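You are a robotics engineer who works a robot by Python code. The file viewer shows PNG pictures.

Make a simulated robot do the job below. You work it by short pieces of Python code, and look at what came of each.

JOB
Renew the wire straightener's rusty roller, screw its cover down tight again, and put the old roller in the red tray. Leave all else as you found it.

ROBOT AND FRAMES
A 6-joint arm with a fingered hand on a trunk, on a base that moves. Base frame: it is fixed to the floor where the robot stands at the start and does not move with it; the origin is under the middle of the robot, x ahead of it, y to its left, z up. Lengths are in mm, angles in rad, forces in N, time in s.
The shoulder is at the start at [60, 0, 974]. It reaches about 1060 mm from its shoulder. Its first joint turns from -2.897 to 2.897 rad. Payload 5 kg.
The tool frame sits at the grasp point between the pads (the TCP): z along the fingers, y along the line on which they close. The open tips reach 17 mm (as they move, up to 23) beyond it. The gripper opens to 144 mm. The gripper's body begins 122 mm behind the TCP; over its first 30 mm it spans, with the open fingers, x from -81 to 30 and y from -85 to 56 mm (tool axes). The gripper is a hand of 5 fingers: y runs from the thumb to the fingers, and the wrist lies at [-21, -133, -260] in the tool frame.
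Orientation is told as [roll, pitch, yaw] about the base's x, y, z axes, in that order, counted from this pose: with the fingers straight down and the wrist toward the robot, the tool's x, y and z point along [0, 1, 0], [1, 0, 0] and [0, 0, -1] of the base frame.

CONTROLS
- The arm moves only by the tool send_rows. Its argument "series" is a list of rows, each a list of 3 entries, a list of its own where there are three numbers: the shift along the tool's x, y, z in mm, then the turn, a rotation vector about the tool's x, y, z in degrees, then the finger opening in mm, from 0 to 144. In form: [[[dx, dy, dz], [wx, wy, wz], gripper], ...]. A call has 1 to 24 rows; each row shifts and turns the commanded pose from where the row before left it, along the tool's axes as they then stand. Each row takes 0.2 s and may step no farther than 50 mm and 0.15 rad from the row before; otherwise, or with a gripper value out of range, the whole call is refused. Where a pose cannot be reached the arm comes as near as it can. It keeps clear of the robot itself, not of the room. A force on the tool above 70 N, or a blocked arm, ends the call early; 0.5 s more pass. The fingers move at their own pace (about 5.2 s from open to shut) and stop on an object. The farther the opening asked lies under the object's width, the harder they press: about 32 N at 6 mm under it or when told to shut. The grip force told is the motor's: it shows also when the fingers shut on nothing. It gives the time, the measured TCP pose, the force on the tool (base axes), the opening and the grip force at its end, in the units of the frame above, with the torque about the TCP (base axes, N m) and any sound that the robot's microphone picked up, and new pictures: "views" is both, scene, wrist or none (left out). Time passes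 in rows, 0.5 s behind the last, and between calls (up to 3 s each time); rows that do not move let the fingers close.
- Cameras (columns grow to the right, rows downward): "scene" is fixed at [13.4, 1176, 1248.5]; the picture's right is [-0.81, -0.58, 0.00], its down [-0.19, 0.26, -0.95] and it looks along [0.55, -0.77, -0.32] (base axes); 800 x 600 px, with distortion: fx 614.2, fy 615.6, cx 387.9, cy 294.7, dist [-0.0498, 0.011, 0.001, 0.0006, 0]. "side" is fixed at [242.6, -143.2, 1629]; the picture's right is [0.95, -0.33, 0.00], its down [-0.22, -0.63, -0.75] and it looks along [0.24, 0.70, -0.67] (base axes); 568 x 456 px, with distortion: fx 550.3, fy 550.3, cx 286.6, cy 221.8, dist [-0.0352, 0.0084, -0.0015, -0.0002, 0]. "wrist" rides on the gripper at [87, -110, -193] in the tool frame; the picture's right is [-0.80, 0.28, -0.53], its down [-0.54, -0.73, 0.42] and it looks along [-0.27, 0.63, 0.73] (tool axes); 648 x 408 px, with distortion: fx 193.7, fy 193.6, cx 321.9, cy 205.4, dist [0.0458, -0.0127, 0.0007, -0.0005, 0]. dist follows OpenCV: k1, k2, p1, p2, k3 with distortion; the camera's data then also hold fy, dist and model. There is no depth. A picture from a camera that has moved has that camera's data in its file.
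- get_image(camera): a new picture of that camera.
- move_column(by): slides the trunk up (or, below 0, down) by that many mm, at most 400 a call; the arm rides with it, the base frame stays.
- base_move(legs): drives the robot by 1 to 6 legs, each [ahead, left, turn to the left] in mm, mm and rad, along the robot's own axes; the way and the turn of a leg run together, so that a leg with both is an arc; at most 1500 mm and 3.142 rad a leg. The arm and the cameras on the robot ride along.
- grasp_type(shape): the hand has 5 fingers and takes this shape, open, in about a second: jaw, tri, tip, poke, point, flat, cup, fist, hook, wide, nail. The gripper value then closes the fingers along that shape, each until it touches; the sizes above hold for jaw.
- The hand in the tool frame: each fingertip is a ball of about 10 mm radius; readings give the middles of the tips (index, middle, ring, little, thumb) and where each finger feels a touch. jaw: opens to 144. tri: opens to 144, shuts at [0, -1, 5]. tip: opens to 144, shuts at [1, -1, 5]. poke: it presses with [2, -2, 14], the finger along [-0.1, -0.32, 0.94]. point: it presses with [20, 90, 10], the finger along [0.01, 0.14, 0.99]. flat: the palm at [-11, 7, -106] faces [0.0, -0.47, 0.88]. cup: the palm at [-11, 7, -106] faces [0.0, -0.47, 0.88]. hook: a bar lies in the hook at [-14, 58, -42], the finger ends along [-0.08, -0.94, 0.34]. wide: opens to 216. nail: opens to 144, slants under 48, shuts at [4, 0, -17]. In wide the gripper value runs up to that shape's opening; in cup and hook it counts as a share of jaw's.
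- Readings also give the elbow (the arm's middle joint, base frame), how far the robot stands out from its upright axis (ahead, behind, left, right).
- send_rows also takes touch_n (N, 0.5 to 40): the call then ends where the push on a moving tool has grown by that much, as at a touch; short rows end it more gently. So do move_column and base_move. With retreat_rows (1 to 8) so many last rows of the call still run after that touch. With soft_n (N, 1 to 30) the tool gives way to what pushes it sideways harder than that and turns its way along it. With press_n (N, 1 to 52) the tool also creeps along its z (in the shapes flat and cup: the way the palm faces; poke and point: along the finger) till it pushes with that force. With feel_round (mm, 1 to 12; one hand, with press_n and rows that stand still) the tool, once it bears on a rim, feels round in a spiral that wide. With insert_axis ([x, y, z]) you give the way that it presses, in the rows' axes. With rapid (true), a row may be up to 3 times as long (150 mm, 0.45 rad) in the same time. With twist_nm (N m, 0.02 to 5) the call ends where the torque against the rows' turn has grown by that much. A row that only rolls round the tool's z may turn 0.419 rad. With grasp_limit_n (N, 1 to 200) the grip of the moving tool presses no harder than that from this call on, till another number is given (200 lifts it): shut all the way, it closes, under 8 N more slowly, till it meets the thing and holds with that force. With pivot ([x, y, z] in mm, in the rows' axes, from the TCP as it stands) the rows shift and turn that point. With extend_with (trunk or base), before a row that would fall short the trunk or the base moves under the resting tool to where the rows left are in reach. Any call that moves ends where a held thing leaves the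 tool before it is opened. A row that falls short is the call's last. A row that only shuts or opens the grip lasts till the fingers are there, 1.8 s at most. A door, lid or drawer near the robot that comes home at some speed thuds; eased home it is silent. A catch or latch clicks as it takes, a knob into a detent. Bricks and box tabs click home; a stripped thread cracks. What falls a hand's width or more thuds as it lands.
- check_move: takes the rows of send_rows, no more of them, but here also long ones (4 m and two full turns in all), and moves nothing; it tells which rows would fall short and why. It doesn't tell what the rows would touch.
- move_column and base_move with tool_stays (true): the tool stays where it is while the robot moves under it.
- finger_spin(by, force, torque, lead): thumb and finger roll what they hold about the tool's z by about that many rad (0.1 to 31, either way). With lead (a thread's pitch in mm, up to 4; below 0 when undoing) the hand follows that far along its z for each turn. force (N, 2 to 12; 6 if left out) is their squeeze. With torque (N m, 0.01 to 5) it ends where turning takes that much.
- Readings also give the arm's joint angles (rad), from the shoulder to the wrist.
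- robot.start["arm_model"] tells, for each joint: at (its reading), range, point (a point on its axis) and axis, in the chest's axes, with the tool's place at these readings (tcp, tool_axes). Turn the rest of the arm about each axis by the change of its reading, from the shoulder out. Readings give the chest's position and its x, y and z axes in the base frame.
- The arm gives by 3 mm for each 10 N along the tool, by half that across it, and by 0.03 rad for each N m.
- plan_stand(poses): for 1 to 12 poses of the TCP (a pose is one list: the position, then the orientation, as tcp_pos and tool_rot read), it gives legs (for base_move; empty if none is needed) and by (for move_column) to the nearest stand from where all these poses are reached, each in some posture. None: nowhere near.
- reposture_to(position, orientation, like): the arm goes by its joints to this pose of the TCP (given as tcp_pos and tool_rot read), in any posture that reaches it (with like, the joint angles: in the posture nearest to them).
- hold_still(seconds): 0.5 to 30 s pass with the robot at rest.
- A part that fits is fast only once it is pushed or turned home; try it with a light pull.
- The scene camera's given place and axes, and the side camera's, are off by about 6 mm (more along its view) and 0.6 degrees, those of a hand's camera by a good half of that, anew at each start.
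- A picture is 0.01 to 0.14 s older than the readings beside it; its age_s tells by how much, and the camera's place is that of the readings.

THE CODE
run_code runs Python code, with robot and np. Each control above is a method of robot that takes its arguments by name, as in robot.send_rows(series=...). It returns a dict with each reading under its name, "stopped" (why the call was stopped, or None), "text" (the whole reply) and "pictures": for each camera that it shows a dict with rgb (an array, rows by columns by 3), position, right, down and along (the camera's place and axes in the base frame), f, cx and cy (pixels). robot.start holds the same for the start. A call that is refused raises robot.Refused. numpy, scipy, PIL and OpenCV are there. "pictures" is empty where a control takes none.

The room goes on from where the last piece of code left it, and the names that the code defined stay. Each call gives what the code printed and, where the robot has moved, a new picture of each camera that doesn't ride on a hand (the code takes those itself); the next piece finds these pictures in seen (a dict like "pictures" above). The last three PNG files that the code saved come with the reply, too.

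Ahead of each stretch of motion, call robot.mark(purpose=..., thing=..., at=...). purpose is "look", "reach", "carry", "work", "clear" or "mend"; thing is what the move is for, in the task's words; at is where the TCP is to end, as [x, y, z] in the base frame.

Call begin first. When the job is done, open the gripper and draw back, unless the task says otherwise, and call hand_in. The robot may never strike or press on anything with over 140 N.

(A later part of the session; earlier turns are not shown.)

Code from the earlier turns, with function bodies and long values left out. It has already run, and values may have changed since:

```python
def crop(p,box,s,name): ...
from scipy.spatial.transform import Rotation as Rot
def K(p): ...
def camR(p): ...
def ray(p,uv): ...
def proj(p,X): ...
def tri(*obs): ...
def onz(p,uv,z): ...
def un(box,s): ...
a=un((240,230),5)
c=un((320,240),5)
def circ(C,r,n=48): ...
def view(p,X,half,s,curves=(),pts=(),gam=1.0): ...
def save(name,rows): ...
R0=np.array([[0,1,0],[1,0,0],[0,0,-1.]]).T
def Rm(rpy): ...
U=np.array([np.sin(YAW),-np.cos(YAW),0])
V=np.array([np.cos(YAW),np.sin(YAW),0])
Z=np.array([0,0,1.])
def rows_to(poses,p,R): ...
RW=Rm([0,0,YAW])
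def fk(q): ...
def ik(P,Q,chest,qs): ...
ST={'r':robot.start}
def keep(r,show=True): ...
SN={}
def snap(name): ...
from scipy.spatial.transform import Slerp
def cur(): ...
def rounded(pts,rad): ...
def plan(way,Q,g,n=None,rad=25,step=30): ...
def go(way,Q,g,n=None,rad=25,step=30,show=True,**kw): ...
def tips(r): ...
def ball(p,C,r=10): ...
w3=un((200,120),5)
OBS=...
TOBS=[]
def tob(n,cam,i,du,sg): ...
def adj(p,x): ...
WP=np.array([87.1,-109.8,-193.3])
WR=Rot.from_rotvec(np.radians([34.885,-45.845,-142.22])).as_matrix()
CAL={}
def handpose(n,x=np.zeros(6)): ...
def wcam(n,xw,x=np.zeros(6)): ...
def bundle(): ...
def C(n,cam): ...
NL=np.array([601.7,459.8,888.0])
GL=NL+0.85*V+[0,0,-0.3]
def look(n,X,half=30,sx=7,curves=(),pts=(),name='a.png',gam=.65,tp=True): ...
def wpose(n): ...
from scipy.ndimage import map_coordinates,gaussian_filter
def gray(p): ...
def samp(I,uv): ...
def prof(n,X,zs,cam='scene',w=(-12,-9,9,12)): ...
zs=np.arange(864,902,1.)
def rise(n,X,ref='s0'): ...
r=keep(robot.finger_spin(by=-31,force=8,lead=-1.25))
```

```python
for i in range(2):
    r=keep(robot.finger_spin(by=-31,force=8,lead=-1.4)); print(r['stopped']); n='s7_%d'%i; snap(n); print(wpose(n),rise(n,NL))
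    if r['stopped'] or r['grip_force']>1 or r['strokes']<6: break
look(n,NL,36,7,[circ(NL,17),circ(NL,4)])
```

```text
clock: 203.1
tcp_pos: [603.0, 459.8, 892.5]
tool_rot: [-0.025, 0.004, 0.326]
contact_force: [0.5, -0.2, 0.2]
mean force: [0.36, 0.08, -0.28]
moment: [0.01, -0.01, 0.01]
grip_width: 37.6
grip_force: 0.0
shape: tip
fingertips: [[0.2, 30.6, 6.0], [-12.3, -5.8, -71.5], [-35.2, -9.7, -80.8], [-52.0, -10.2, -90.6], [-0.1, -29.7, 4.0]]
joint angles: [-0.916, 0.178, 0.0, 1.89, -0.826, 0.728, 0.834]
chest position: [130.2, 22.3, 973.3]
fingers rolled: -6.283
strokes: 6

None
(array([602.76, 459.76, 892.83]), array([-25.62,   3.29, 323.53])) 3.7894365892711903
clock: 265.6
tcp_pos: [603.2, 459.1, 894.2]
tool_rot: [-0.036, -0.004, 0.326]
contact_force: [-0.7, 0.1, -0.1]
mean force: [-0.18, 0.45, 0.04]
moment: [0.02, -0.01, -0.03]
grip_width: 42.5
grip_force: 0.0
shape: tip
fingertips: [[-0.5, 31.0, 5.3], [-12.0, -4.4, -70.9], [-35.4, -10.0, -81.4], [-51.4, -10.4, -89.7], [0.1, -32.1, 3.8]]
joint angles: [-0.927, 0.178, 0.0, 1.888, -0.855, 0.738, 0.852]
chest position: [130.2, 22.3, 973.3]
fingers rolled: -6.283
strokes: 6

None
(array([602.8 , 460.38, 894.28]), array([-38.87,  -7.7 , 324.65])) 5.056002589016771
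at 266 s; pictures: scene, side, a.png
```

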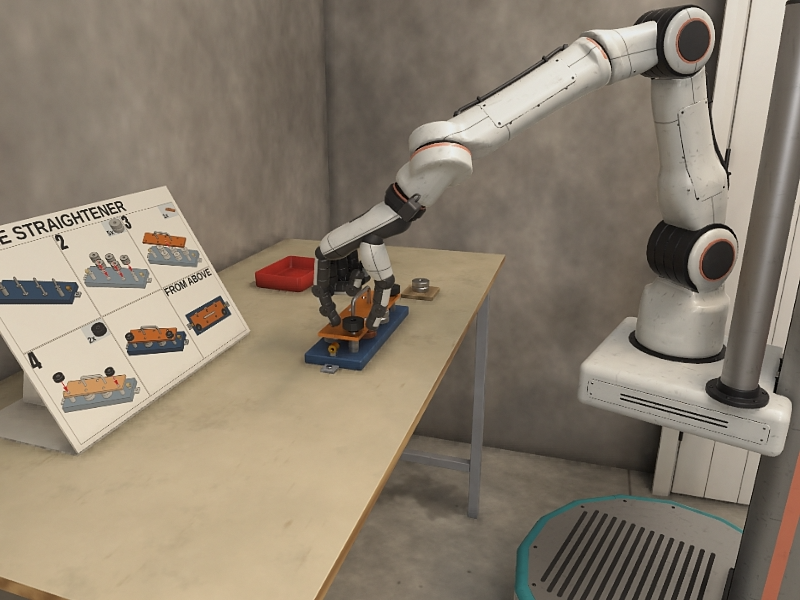

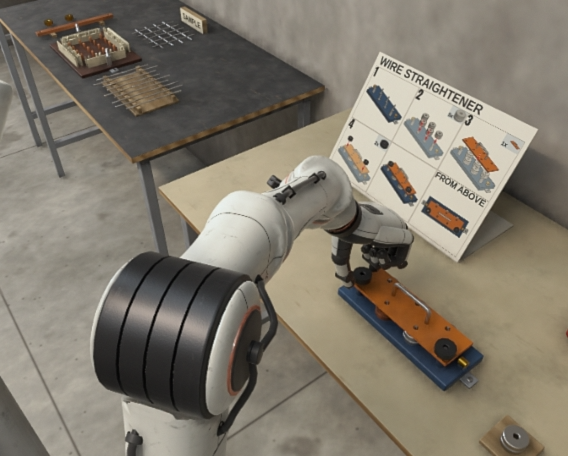

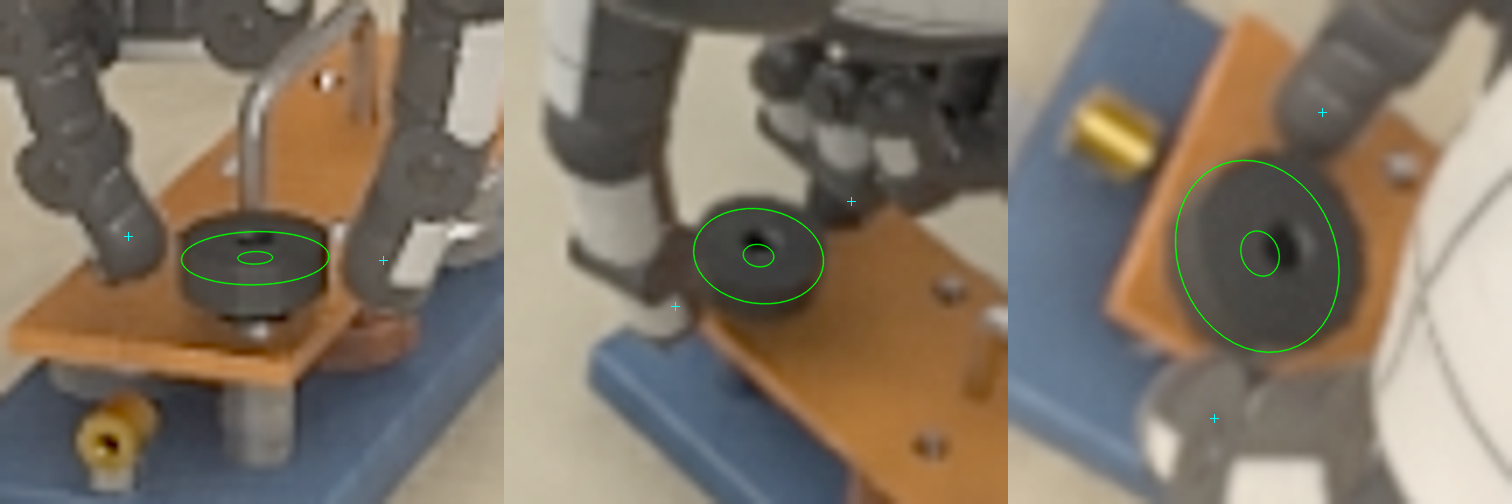

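```python
robot.mark(purpose='work',thing="wire straightener's left cover nut",at=(GL+[0,0,8]).tolist())
go([[602.8,459.8,893.2]],RW,42.5,n=2,show=False); print(cur()[0],ST['r']['tool_rot'])
r=keep(robot.finger_spin(by=-31,force=8,lead=-1.25)); print(r['stopped']); n='s8'; snap(n); print(wpose(n),rise(n,NL))
look(n,NL,36,7,[circ(NL,17),circ(NL,4)])
```

```text
[602.7 461.5 892.5] [-0.007, -0.002, 0.311]
clock: 286.2
tcp_pos: [603.0, 459.5, 900.5]
tool_rot: [-0.011, -0.002, 0.312]
contact_force: [-0.1, -0.7, -0.6]
moment: [-0.01, -0.02, -0.02]
grip_width: 29.3
grip_force: 8.0
shape: tip
fingertips: [[-0.3, 24.4, 5.6], [-11.2, -2.9, -83.8], [-34.7, -6.2, -93.0], [-51.7, -8.6, -99.7], [-0.8, -26.4, 3.9]]
touch: [[1.3, 18.0, 5.2], -, -, -, [-0.3, -18.0, 3.2]]
joint angles: [-0.915, 0.166, 0.0, 1.885, -0.817, 0.737, 0.834]
chest position: [130.2, 22.3, 973.3]
fingers rolled: -2.094
strokes: 2
stopped: it has come off its thread and is still held

it has come off its thread and is still held
(array([602.63, 460.15, 900.61]), array([-10.48,  -0.82, 310.58])) 12.037852277429579
at 286 s; pictures: scene, side, a.png
```

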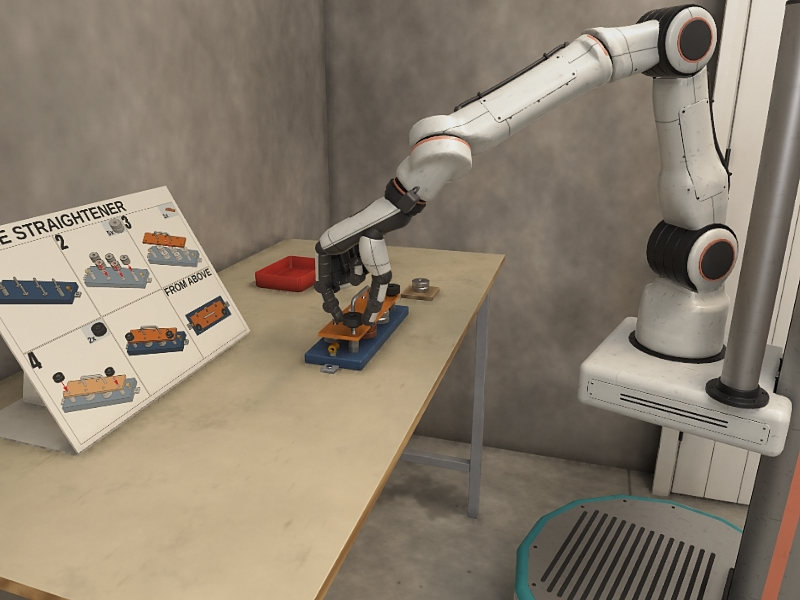

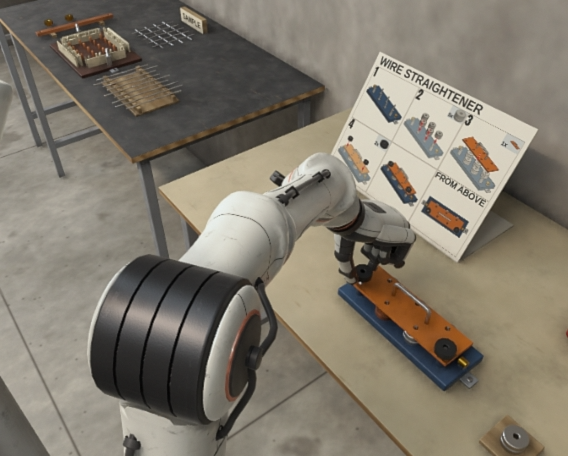

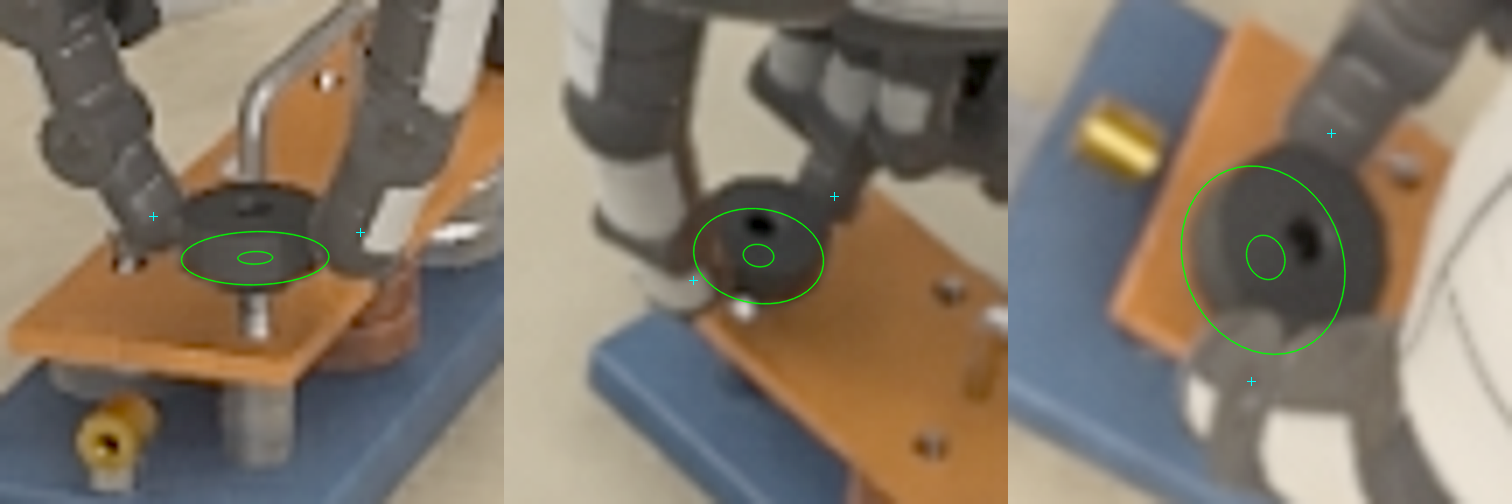

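```python
def uvz(u,v,z): return u*U+v*V+z*Z
PL=uvz(-360,713,841)
robot.mark(purpose='carry',thing="wire straightener's left cover nut",at=PL.tolist())
p,_=cur()
go([p+[0,0,28],PL+[0,0,87],PL+[0,0,10]],RW,0,n=14,rad=16,grasp_limit_n=8); snap('s9')
look('s9',PL+[0,0,5],36,7)
look('s9',NL-[0,0,10],25,10,[circ(NL-[0,0,18.5],4),circ(NL-[0,0,4],4)],name='b.png',tp=False)
```

```text
clock: 289.5
tcp_pos: [570.4, 559.9, 851.4]
tool_rot: [0.003, 0.001, 0.312]
contact_force: [0.3, -0.3, -0.2]
moment: [0.02, 0.01, 0.0]
grip_width: 29.3
grip_force: 8.5
shape: tip
fingertips: [[-0.3, 24.4, 5.6], [-11.2, -2.9, -83.8], [-34.7, -6.2, -93.0], [-51.7, -8.6, -99.7], [-0.8, -26.4, 3.9]]
touch: [[0.8, 18.7, 5.6], -, -, -, [-1.6, -17.3, 4.5]]
joint angles: [-1.07, 0.384, 0.0, 1.717, -0.929, 0.78, 1.052]
joints allow a turn about the tool's z of: [1.571, -0.349]
chest position: [130.2, 22.6, 973.3]
at 289 s; pictures: scene, side, a.png, b.png
```

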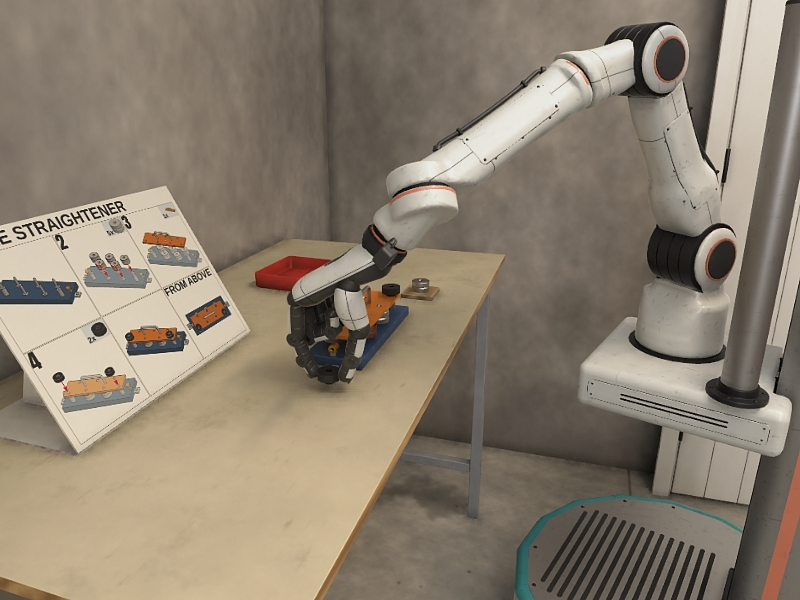

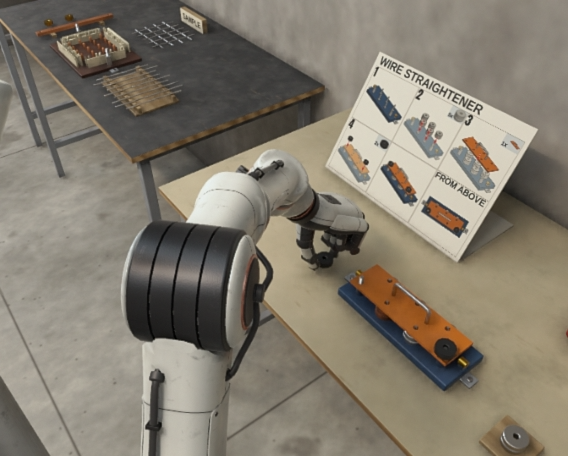

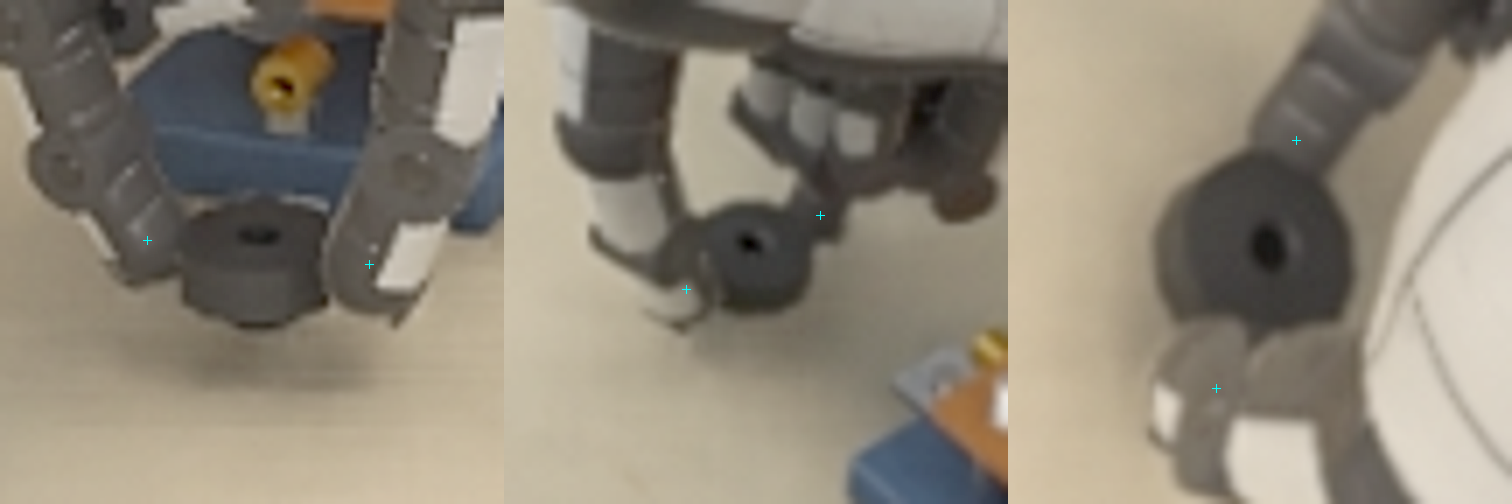

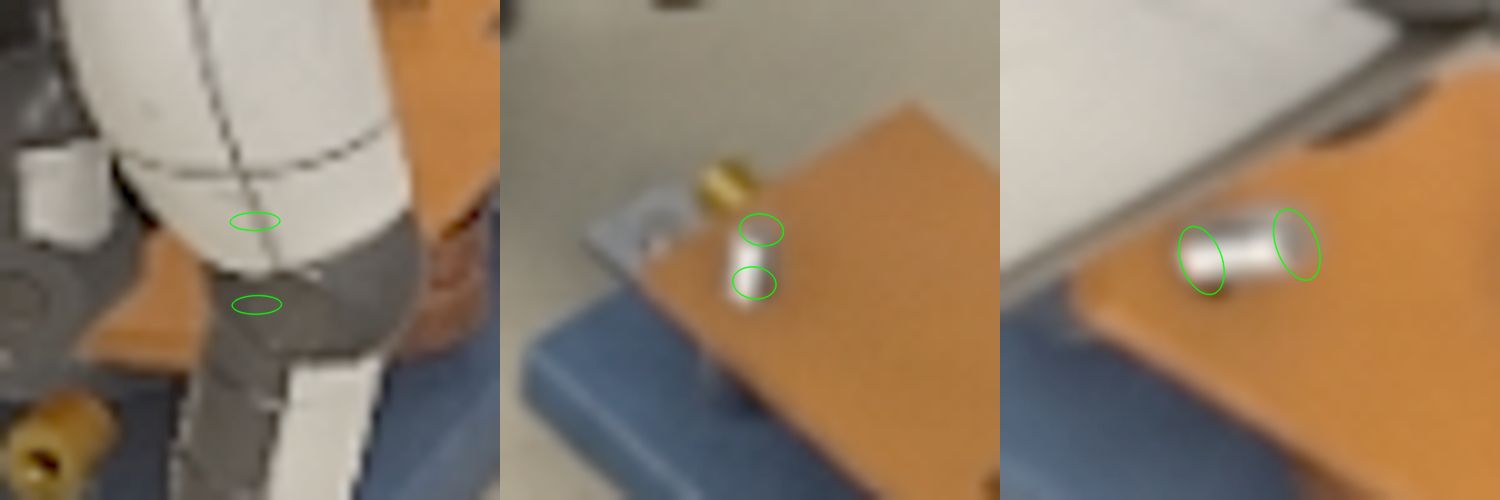

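```python
def rows(series,show=True,**kw): return keep(robot.send_rows(series=series,**kw),show)
def down(dz,g,stepz=2,**kw):
    n=int(np.ceil(abs(dz)/stepz));p,R=cur();v=R.T@np.array([0,0,-dz/n])
    return rows([[v.tolist(),[0,0,0],g]]*n,**kw)
r=down(16,0,2,touch_n=2); snap('s10'); print(wpose('s10'))
look('s10',PL,36,7)
```

```text
clock: 291.6
tcp_pos: [570.1, 558.8, 839.3]
tool_rot: [0.003, 0.001, 0.312]
contact_force: [-0.7, 0.5, 0.6]
moment: [0.03, -0.01, 0.0]
grip_width: 28.3
grip_force: 7.8
shape: tip
fingertips: [[-0.3, 24.4, 5.6], [-11.2, -2.9, -83.8], [-34.7, -6.2, -93.0], [-51.7, -8.6, -99.7], [0.4, -26.3, 4.5]]
touch: [[1.0, 18.6, 5.3], -, -, -, [-1.6, -17.1, 4.7]]
joint angles: [-1.068, 0.4, 0.0, 1.728, -0.944, 0.757, 1.086]
joints allow a turn about the tool's z of: [1.745, -0.349]
chest position: [130.1, 22.6, 973.3]
stopped in row 8: the force on the tool changed by as much as was asked; the commanded pose now lies on the row's line, as far along as the tool got

(array([570.69, 559.12, 840.28]), array([ -0.92,  -0.91, 310.71]))
at 292 s; pictures: scene, side, a.png
```

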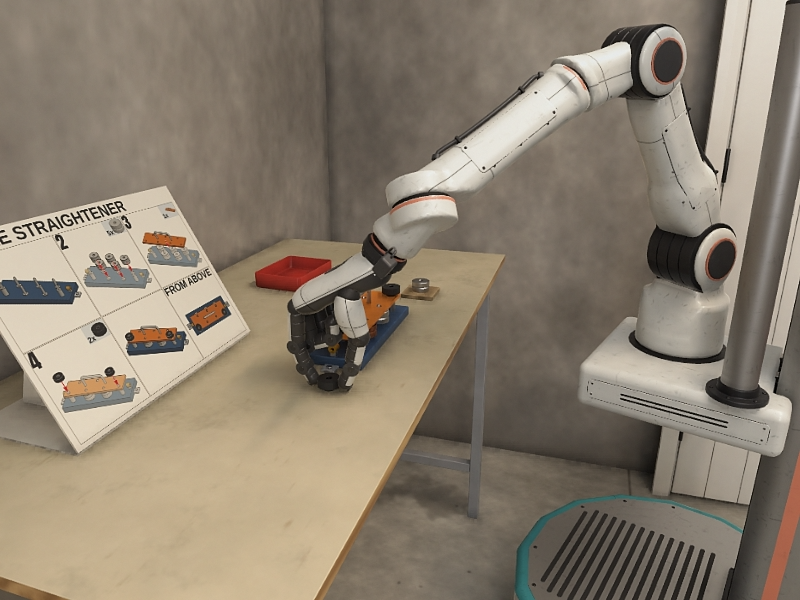

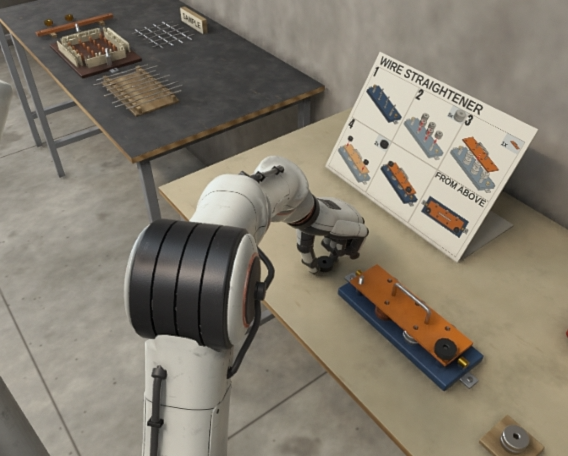

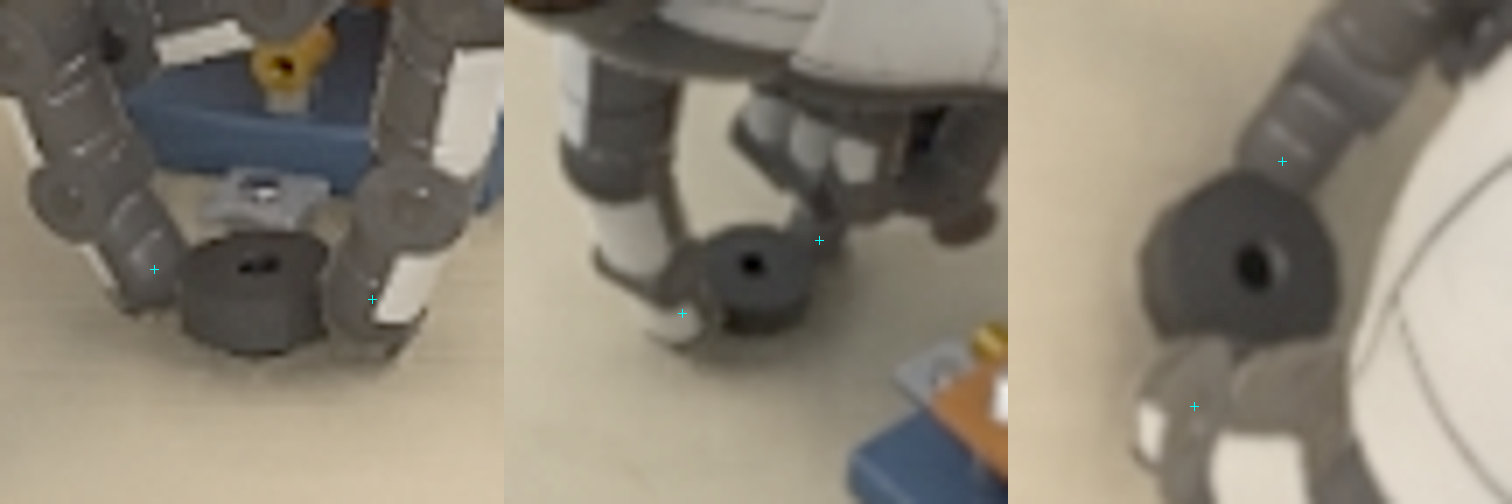

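```python
def cur():
    r=ST['r']
    if ST.get('cr') is not r:
        p=robot.get_image(camera='wrist')['pictures']['wrist'];R2=camR(p).T@WR;R1=Rm(r['tool_rot'])
        R=Rot.from_matrix([R1,R2]).mean().as_matrix()
        ST['cr']=r;ST['cur']=(.5*(np.array(r['tcp_pos'],float)+p['position']-R2@WP),R)
    return ST['cur'][0].copy(),ST['cur'][1].copy()
def RY(deg): return Rm([0,0,np.radians(deg)])
O=[0,0,0]
PLset=cur()[0]
robot.mark(purpose='clear',thing="wire straightener's left cover nut",at=PLset.tolist())
rows([[O,O,48]],show=False); snap('s11')
NR=np.array([662.3,269.5,888.0])
robot.mark(purpose='reach',thing="wire straightener's right cover nut",at=NR.tolist())
def plan(way,Q,g,n=None,rad=25,step=30,turn=(0,1)):
    p,R=cur();c=rounded([p]+list(way),rad);s=np.r_[0,np.cumsum(np.linalg.norm(np.diff(c,axis=0),axis=1))]
    ang=np.linalg.norm(Rot.from_matrix(R.T@Q).as_rotvec())
    if n is None: n=int(min(24,max(2,np.ceil(s[-1]/step)+2,np.ceil(ang/.09))))
    t=np.arange(1,n+1)/n;e=.25*t+.75*(.5-.5*np.cos(np.pi*t))
    sl=Slerp([0,1],Rot.from_matrix([R,Q]));tt=np.clip((t-turn[0])/(turn[1]-turn[0]),0,1);tt=.6*tt+.4*(.5-.5*np.cos(np.pi*tt))
    gs=g if callable(g) else (lambda x:g)
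    poses=[(np.array([np.interp(x*s[-1],s,c[:,k]) for k in range(3)]),sl(min(1,y)).as_matrix(),gs(x)) for x,y in zip(e,tt)]
    return rows_to(poses,p,R)
def go(way,Q,g,n=None,rad=25,step=30,show=True,turn=(0,1),**kw):
    return keep(robot.send_rows(series=plan(way,Q,g,n,rad,step,turn),**kw),show)
p,_=cur()
ser=plan([[p[0],p[1],948],[NR[0],NR[1],948],[NR[0],NR[1],915]],RY(-62),48,n=20,rad=30,turn=(.2,.95))
print(robot.check_move(series=ser+[[[0,0,27],O,48],[O,[0,0,-100],48]])['text'])
```

```text
every row is in reach
fingertips at the last pose, as now bent (base frame): [[689.0, 291.0, 882.0], [666.0, 257.0, 957.0], [677.0, 236.0, 968.0], [686.0, 222.0, 978.0], [634.0, 248.0, 883.0]]
at 293 s; pictures: scene, side
```

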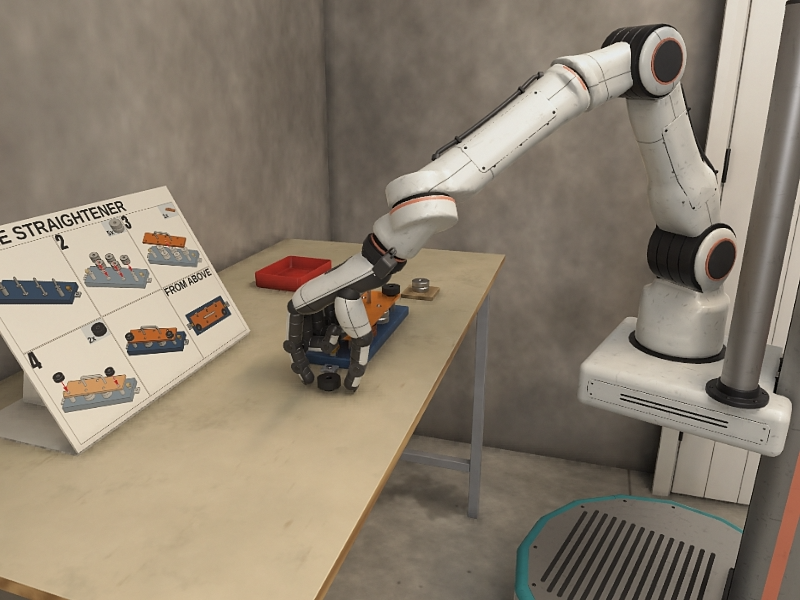

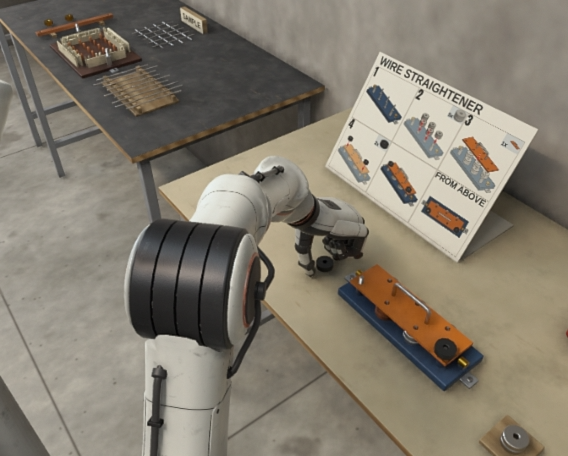

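```python
rows(ser); snap('s12'); print(cur()[0])
look('s12',NR,36,7,[circ(NR,17),circ(NR,4)])
crop(SN['s12']['wrist'],(170,110,450,350),4,'b.png')
```

```text
clock: 297.8
tcp_pos: [663.5, 269.7, 915.0]
tool_rot: [0.003, 0.001, -1.083]
contact_force: [0.3, -0.3, -0.2]
moment: [-0.01, 0.01, -0.01]
grip_width: 45.9
grip_force: 0.0
shape: tip
fingertips: [[0.1, 34.2, 6.0], [-12.0, -4.8, -66.9], [-35.7, -10.0, -77.6], [-51.4, -11.3, -88.1], [-0.3, -35.2, 5.2]]
joint angles: [-0.738, 0.283, 0.0, 1.695, -1.134, 1.663, 1.511]
joints allow a turn about the tool's z of: [2.269, -1.396]
chest position: [130.4, 22.0, 973.3]

[662.35 269.29 914.98]
at 298 s; pictures: scene, side, a.png, b.png
```

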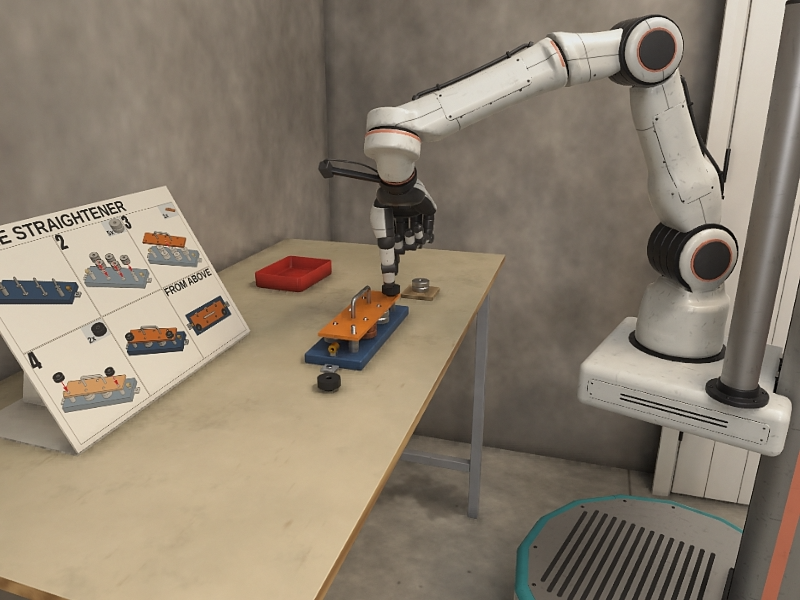

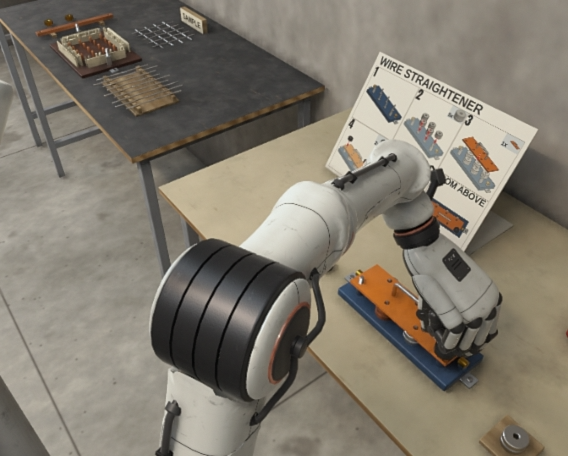

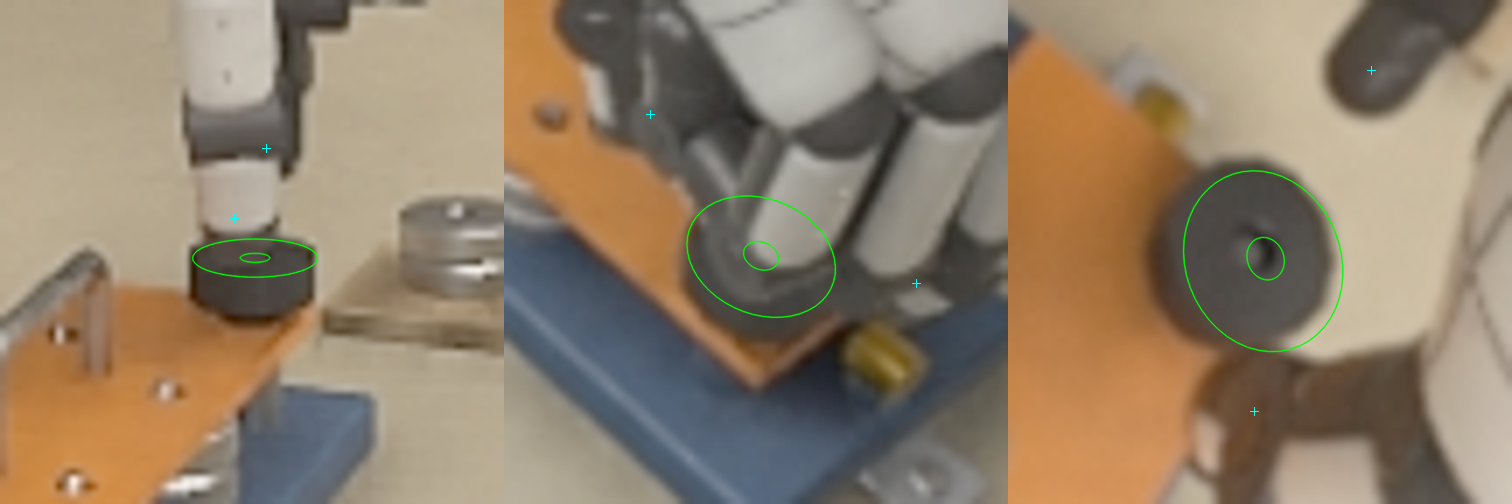

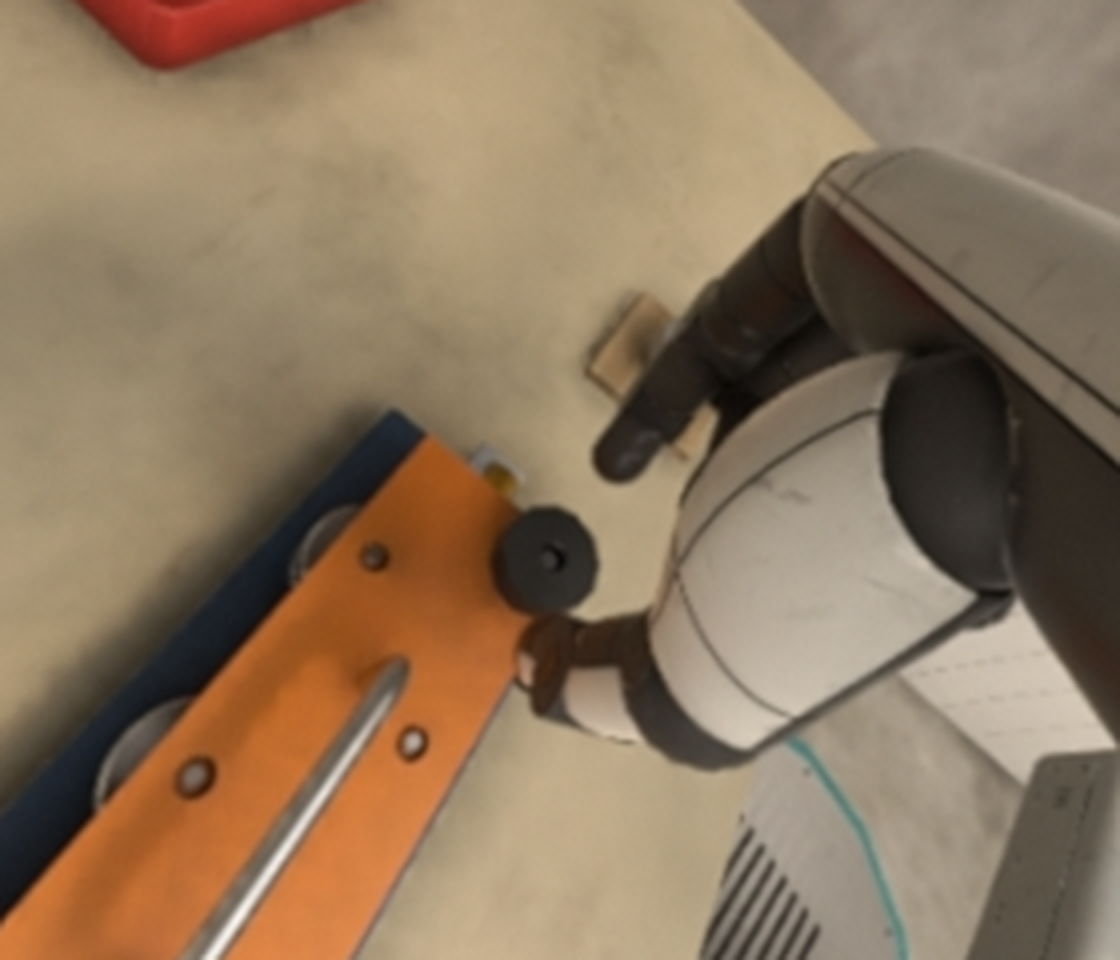

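```python
w12=un((170,110),4)
for k,uv in dict(nutR=(552,557),h_b3=(374,557),h_f2=(412,743),h_b2=(195,778),cov_BR=(428,434),blockBL=(590,368)).items(): OBS.append(('s12','wrist',k,w12(*uv),.4))
OBS+=[('s0','side','cov_BR',c(767,515),.5),('s3','wrist','cov_BR',w3(1019,796),.6),('s0','side','h_b2',c(487,317),.7),('s0','scene','h_b2',a(551,399),.7)]
OBS.append(('s4','wrist','nutL',proj(C('s4','wrist'),NL)+np.array([9,-10])/7,.5))
OBS=[o for o in OBS if o[:3]!=('s0','side','base_FL')]
TOBS.append(('s12','scene',4,proj(C('s12','scene'),tips(SN['s12']['r'])[4])+[.6,0],.6))
bundle();F=CAL['F']
NR=np.r_[F['nutR'][:2],888.]
look('s12',NR,25,10,[circ(NR,17),circ(NR,4)])
```

```text
[-0.19  1.27 -0.52 -0.08  0.4  -0.04]
[ 1.07 -1.52 -5.71 -0.11 -0.23 -0.11]
[ 2.46  3.04 -2.27 -0.14  0.33 -0.12]
rms
0.5342427474707887
s0 [-0.7   0.26 -0.25  0.01  0.03 -0.  ]
s1 [ 0.13 -0.17 -0.   -0.01 -0.    0.06]
s12 [-0.79 -0.28  0.09 -0.11  0.01 -0.12]
s2 [ 1.46  0.11  0.37  0.03 -0.01 -0.06]
s3 [0.23 0.14 0.28 0.03 0.01 0.02]
s4 [-0.61 -0.09 -0.07 -0.04  0.13 -0.05]
bBL [705.32 877.87 822.75] [2.22 1.28 1.76] uv [-623.51  937.75]
bBR [833.19 478.46 824.9 ] [1.52 1.17 1.54] uv [-204.13  938.86]
bTR [ 974.5   524.59 1085.97] [1.72 1.45 1.33] uv [-205.38 1087.51]
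base_BL [661.13 513.8  837.32] [1.21 0.94 1.27] uv [-289.84  785.54]
base_FL [565.7  486.56 837.93] [0.89 0.87 1.07] uv [-292.73  686.34]
base_FR [648.79 229.65 837.73] [1.19 1.13 1.35] uv [-22.72 687.86]
blockBL [719.98 154.54 829.84] [1.16 1.09 1.32] uv [ 70.4  733.01]
blockFL [653.5  133.35 829.62] [1.29 1.16 1.55] uv [ 70.49 663.23]
cov_BL [651.67 492.22 868.88] [1.   0.81 0.97] uv [-272.13  769.99]
cov_BR [723.35 271.54 869.26] [1.   1.01 1.35] uv [-40.11 771.6 ]
cov_FL [583.77 471.43 868.87] [0.79 0.74 0.91] uv [-272.85  698.99]
cov_FR [655.47 249.83 869.66] [1.04 0.99 1.16] uv [-39.94 700.33]
h_b1 [654.36 445.69 870.5 ] [0.92 0.79 0.94] uv [-226.97  758.49]
h_b2 [675.59 378.33 870.54] [0.87 0.81 1.31] uv [-156.34  758.36]
h_b3 [697.38 311.88 871.01] [0.88 0.83 1.06] uv [-86.42 759.04]
h_f2 [646.75 332.1  870.99] [0.82 0.76 1.02] uv [-121.    716.89]
h_rust [625.32 399.   870.75] [0.9  0.9  0.93] uv [-191.24  716.69]
hand_footR [668.7  334.12 871.86] [1.84 1.85 1.98] uv [-116.29  738.43]
hand_topL [643.15 407.06 904.51] [1.78 1.91 1.84] uv [-193.54  736.13]
hand_topR [668.47 335.31 902.83] [1.78 1.81 1.9 ] uv [-117.48  738.57]
new [697.77 112.31 854.54] [1.24 1.12 1.41] uv [103.93 699.07]
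nutL [602.67 459.78 888.68] [0.8  0.7  0.88] uv [-256.03  713.48]
nutR [663.83 269.31 888.63] [0.9  0.86 1.17] uv [-55.98 714.19]
tabL [610.6  511.61 826.8 ] [0.99 0.86 1.18] uv [-303.03  736.72]
at 298 s; pictures: a.png
```

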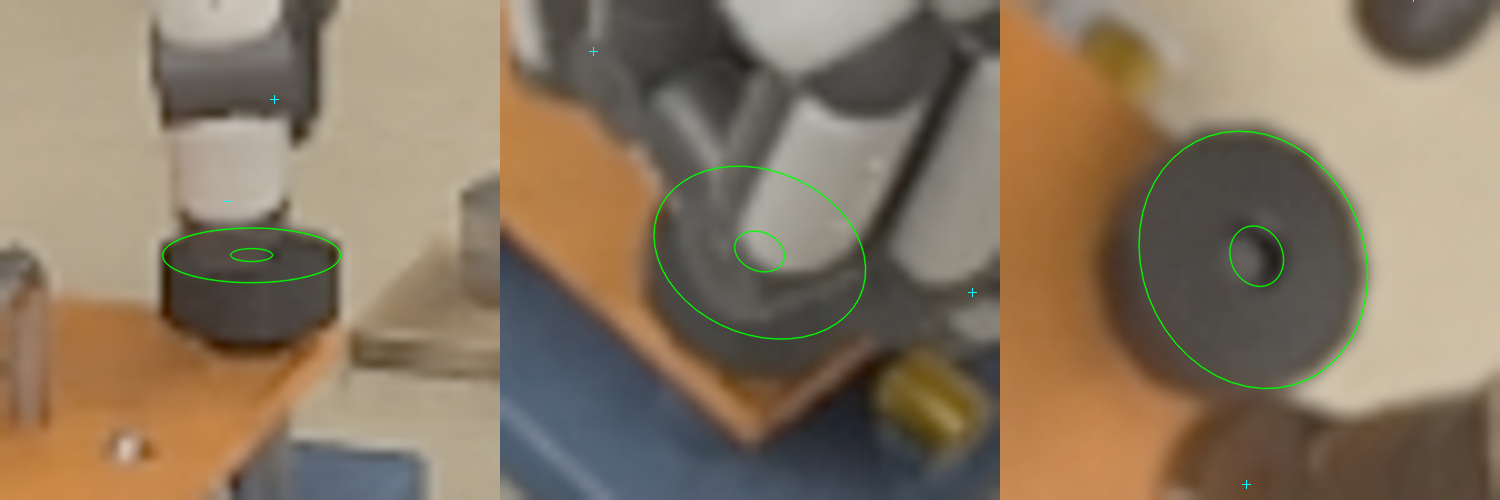

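```python
def brief(r=None,tag=''):
    r=r or ST['r'];p,R=cur()
    print(tag,'t',r['clock'],'p',p,'rot',Rot.from_matrix(R@R0.T).as_euler('xyz',degrees=True),'F',r.get('mean force',r['contact_force']),'M',r['moment'],'w',r['grip_width'],r['grip_force'],'tips',r['fingertips'][0],r['fingertips'][4],r['stopped'] or '',*[l for l in r['text'].split('\n') if 'sound' in l or 'heard' in l])
go([NR+[0,0,16],NR+[0,0,.2]],RY(-62),44,n=5,rad=8,touch_n=5,show=False);brief()
robot.mark(purpose='work',thing="wire straightener's right cover nut",at=(NR+[0,0,6]).tolist())
rows([[O,O,22]]*3,grasp_limit_n=10,show=False);brief(); print(ST['r'].get('touch'))
def ease(n): t=np.arange(n+1)/n; return np.diff(.5*t+.5*(.5-.5*np.cos(np.pi*t)))
def turnrows(deg,dz,g,n): return [[[0,0,float(dz*k)],[0,0,float(deg*k)],g] for k in ease(n)]
if np.linalg.norm(ST['r']['contact_force'])<8:
    rows(turnrows(-90,-.31,22,9),show=False,twist_nm=1.0);brief(); print(ST['r'].get('touch'))
snap('s13');print(rise('s13',NR));look('s13',NR,36,7,[circ(NR,17),circ(NR,4)])
```

```text
t 299.4 p [663.64 269.12 887.33] rot [  0.02   0.1  -62.12] F [-0.2, -0.1, 0.0] M [0.0, -0.02, 0.0] w 43.0 0.1 tips [0.1, 33.0, 6.2] [-0.7, -33.5, 4.6] 
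 t 301.1 p [663.63 268.96 887.43] rot [  0.01   0.02 -62.12] F [0.46, -0.78, 0.05] M [-0.07, -0.04, 0.01] w 30.0 10.3 tips [0.2, 24.7, 6.0] [0.0, -26.3, 4.3] 
[[0.1, 18.3, 5.9], None, None, None, [1.0, -17.1, 3.9]]
 t 303.5 p [664.66 269.19 888.71] rot [-0.15 -0.11 27.95] F [0.4, -2.4, -0.3] M [-0.04, -0.04, -0.02] w 29.5 10.0 tips [0.2, 24.7, 6.0] [0.9, -25.1, 3.5] 
[[-0.8, 17.0, 5.7], None, None, None, [0.1, -17.8, 4.2]]
0.24049234454457746
at 304 s; pictures: scene, side, a.png
```

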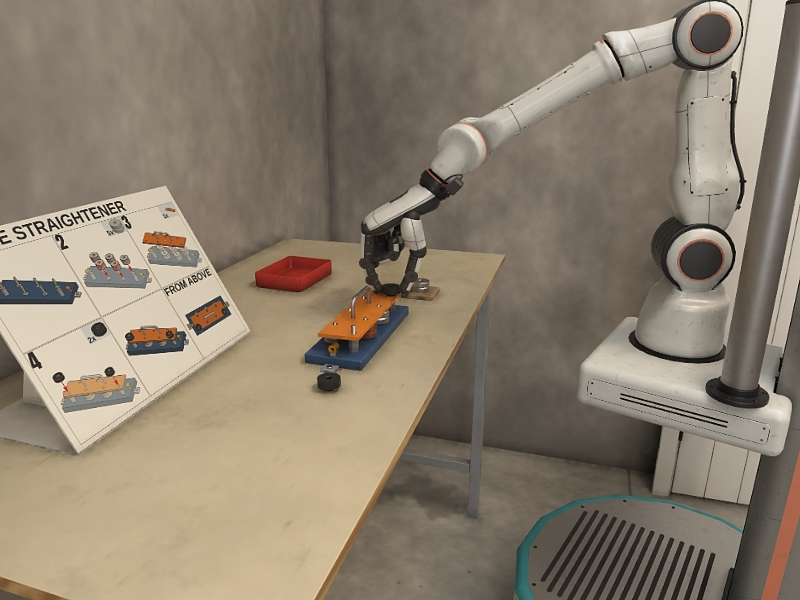

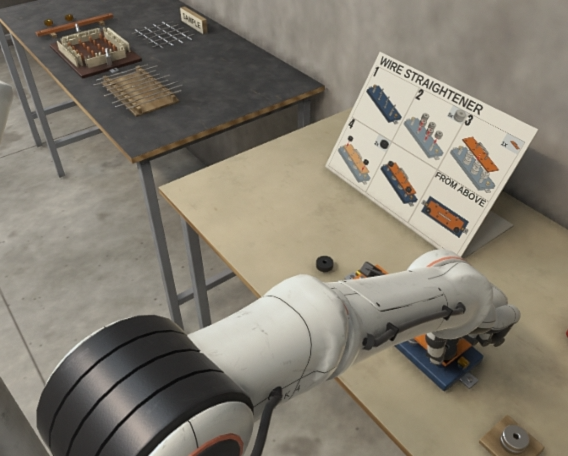

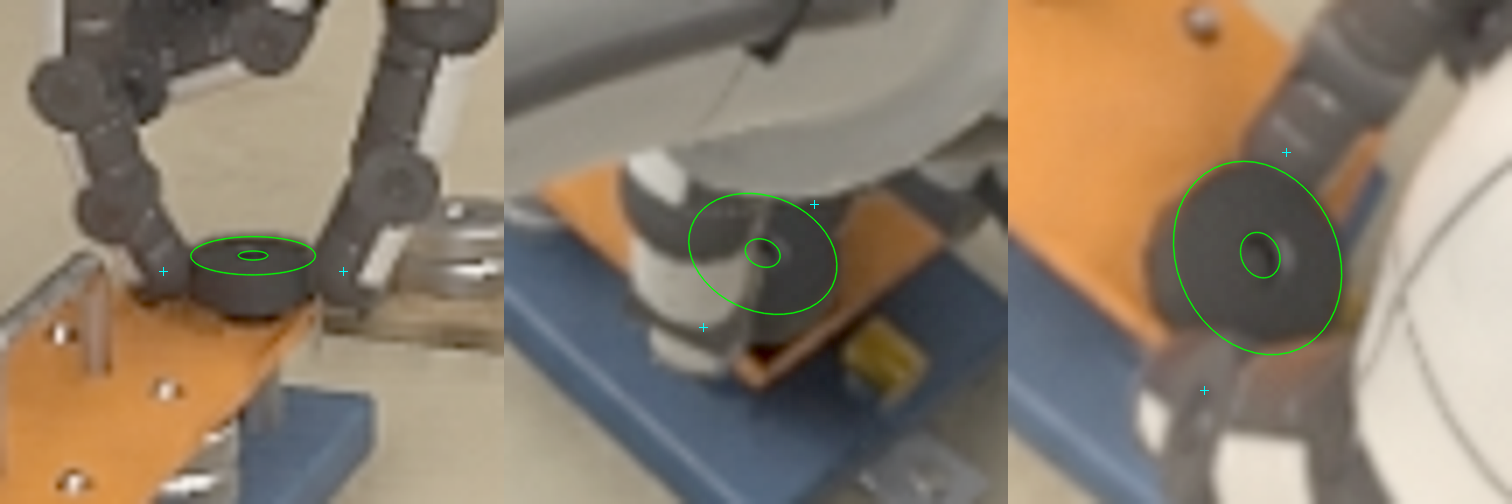

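```python
def stroke(deg,dz,**kw):
    rows([[O,O,43]]+turnrows(-deg,0,43,6),show=False)
    r=ST['r']
    if r['stopped']: brief(tag='back'); return r
    return rows([[O,O,22]]+turnrows(deg,dz,22,7),show=False,**kw)
nR=1
for i in range(3):
    r=stroke(-90,-.3125,twist_nm=1.0);nR+=1;brief(tag=nR);snap('t');print(rise('t',NR))
    if r['stopped'] or np.linalg.norm(r['contact_force'])>7: break
look('t',NR,36,7,[circ(NR,17),circ(NR,4)])
```

```text
2 t 309.4 p [663.78 268.77 888.59] rot [-0.15  0.37 28.14] F [1.9, -2.1, 0.1] M [0.01, -0.03, -0.03] w 28.9 9.4 tips [-0.7, 24.6, 5.7] [-0.6, -26.8, 3.7] 
0.4867823888082512
3 t 315.3 p [663.45 268.87 888.22] rot [-0.23  0.17 28.04] F [-0.7, 0.2, -0.2] M [0.04, 0.0, -0.05] w 31.1 9.6 tips [-0.4, 25.2, 4.6] [1.5, -25.4, 3.9] 
0.7423975009600099
4 t 321.2 p [664.6  268.99 889.56] rot [-0.35  0.28 28.38] F [1.0, -2.0, 0.2] M [0.03, -0.09, 0.0] w 28.8 9.9 tips [1.7, 25.1, 6.1] [0.4, -27.0, 3.4] 
0.8101417847190078
at 321 s; pictures: scene, side, a.png
```

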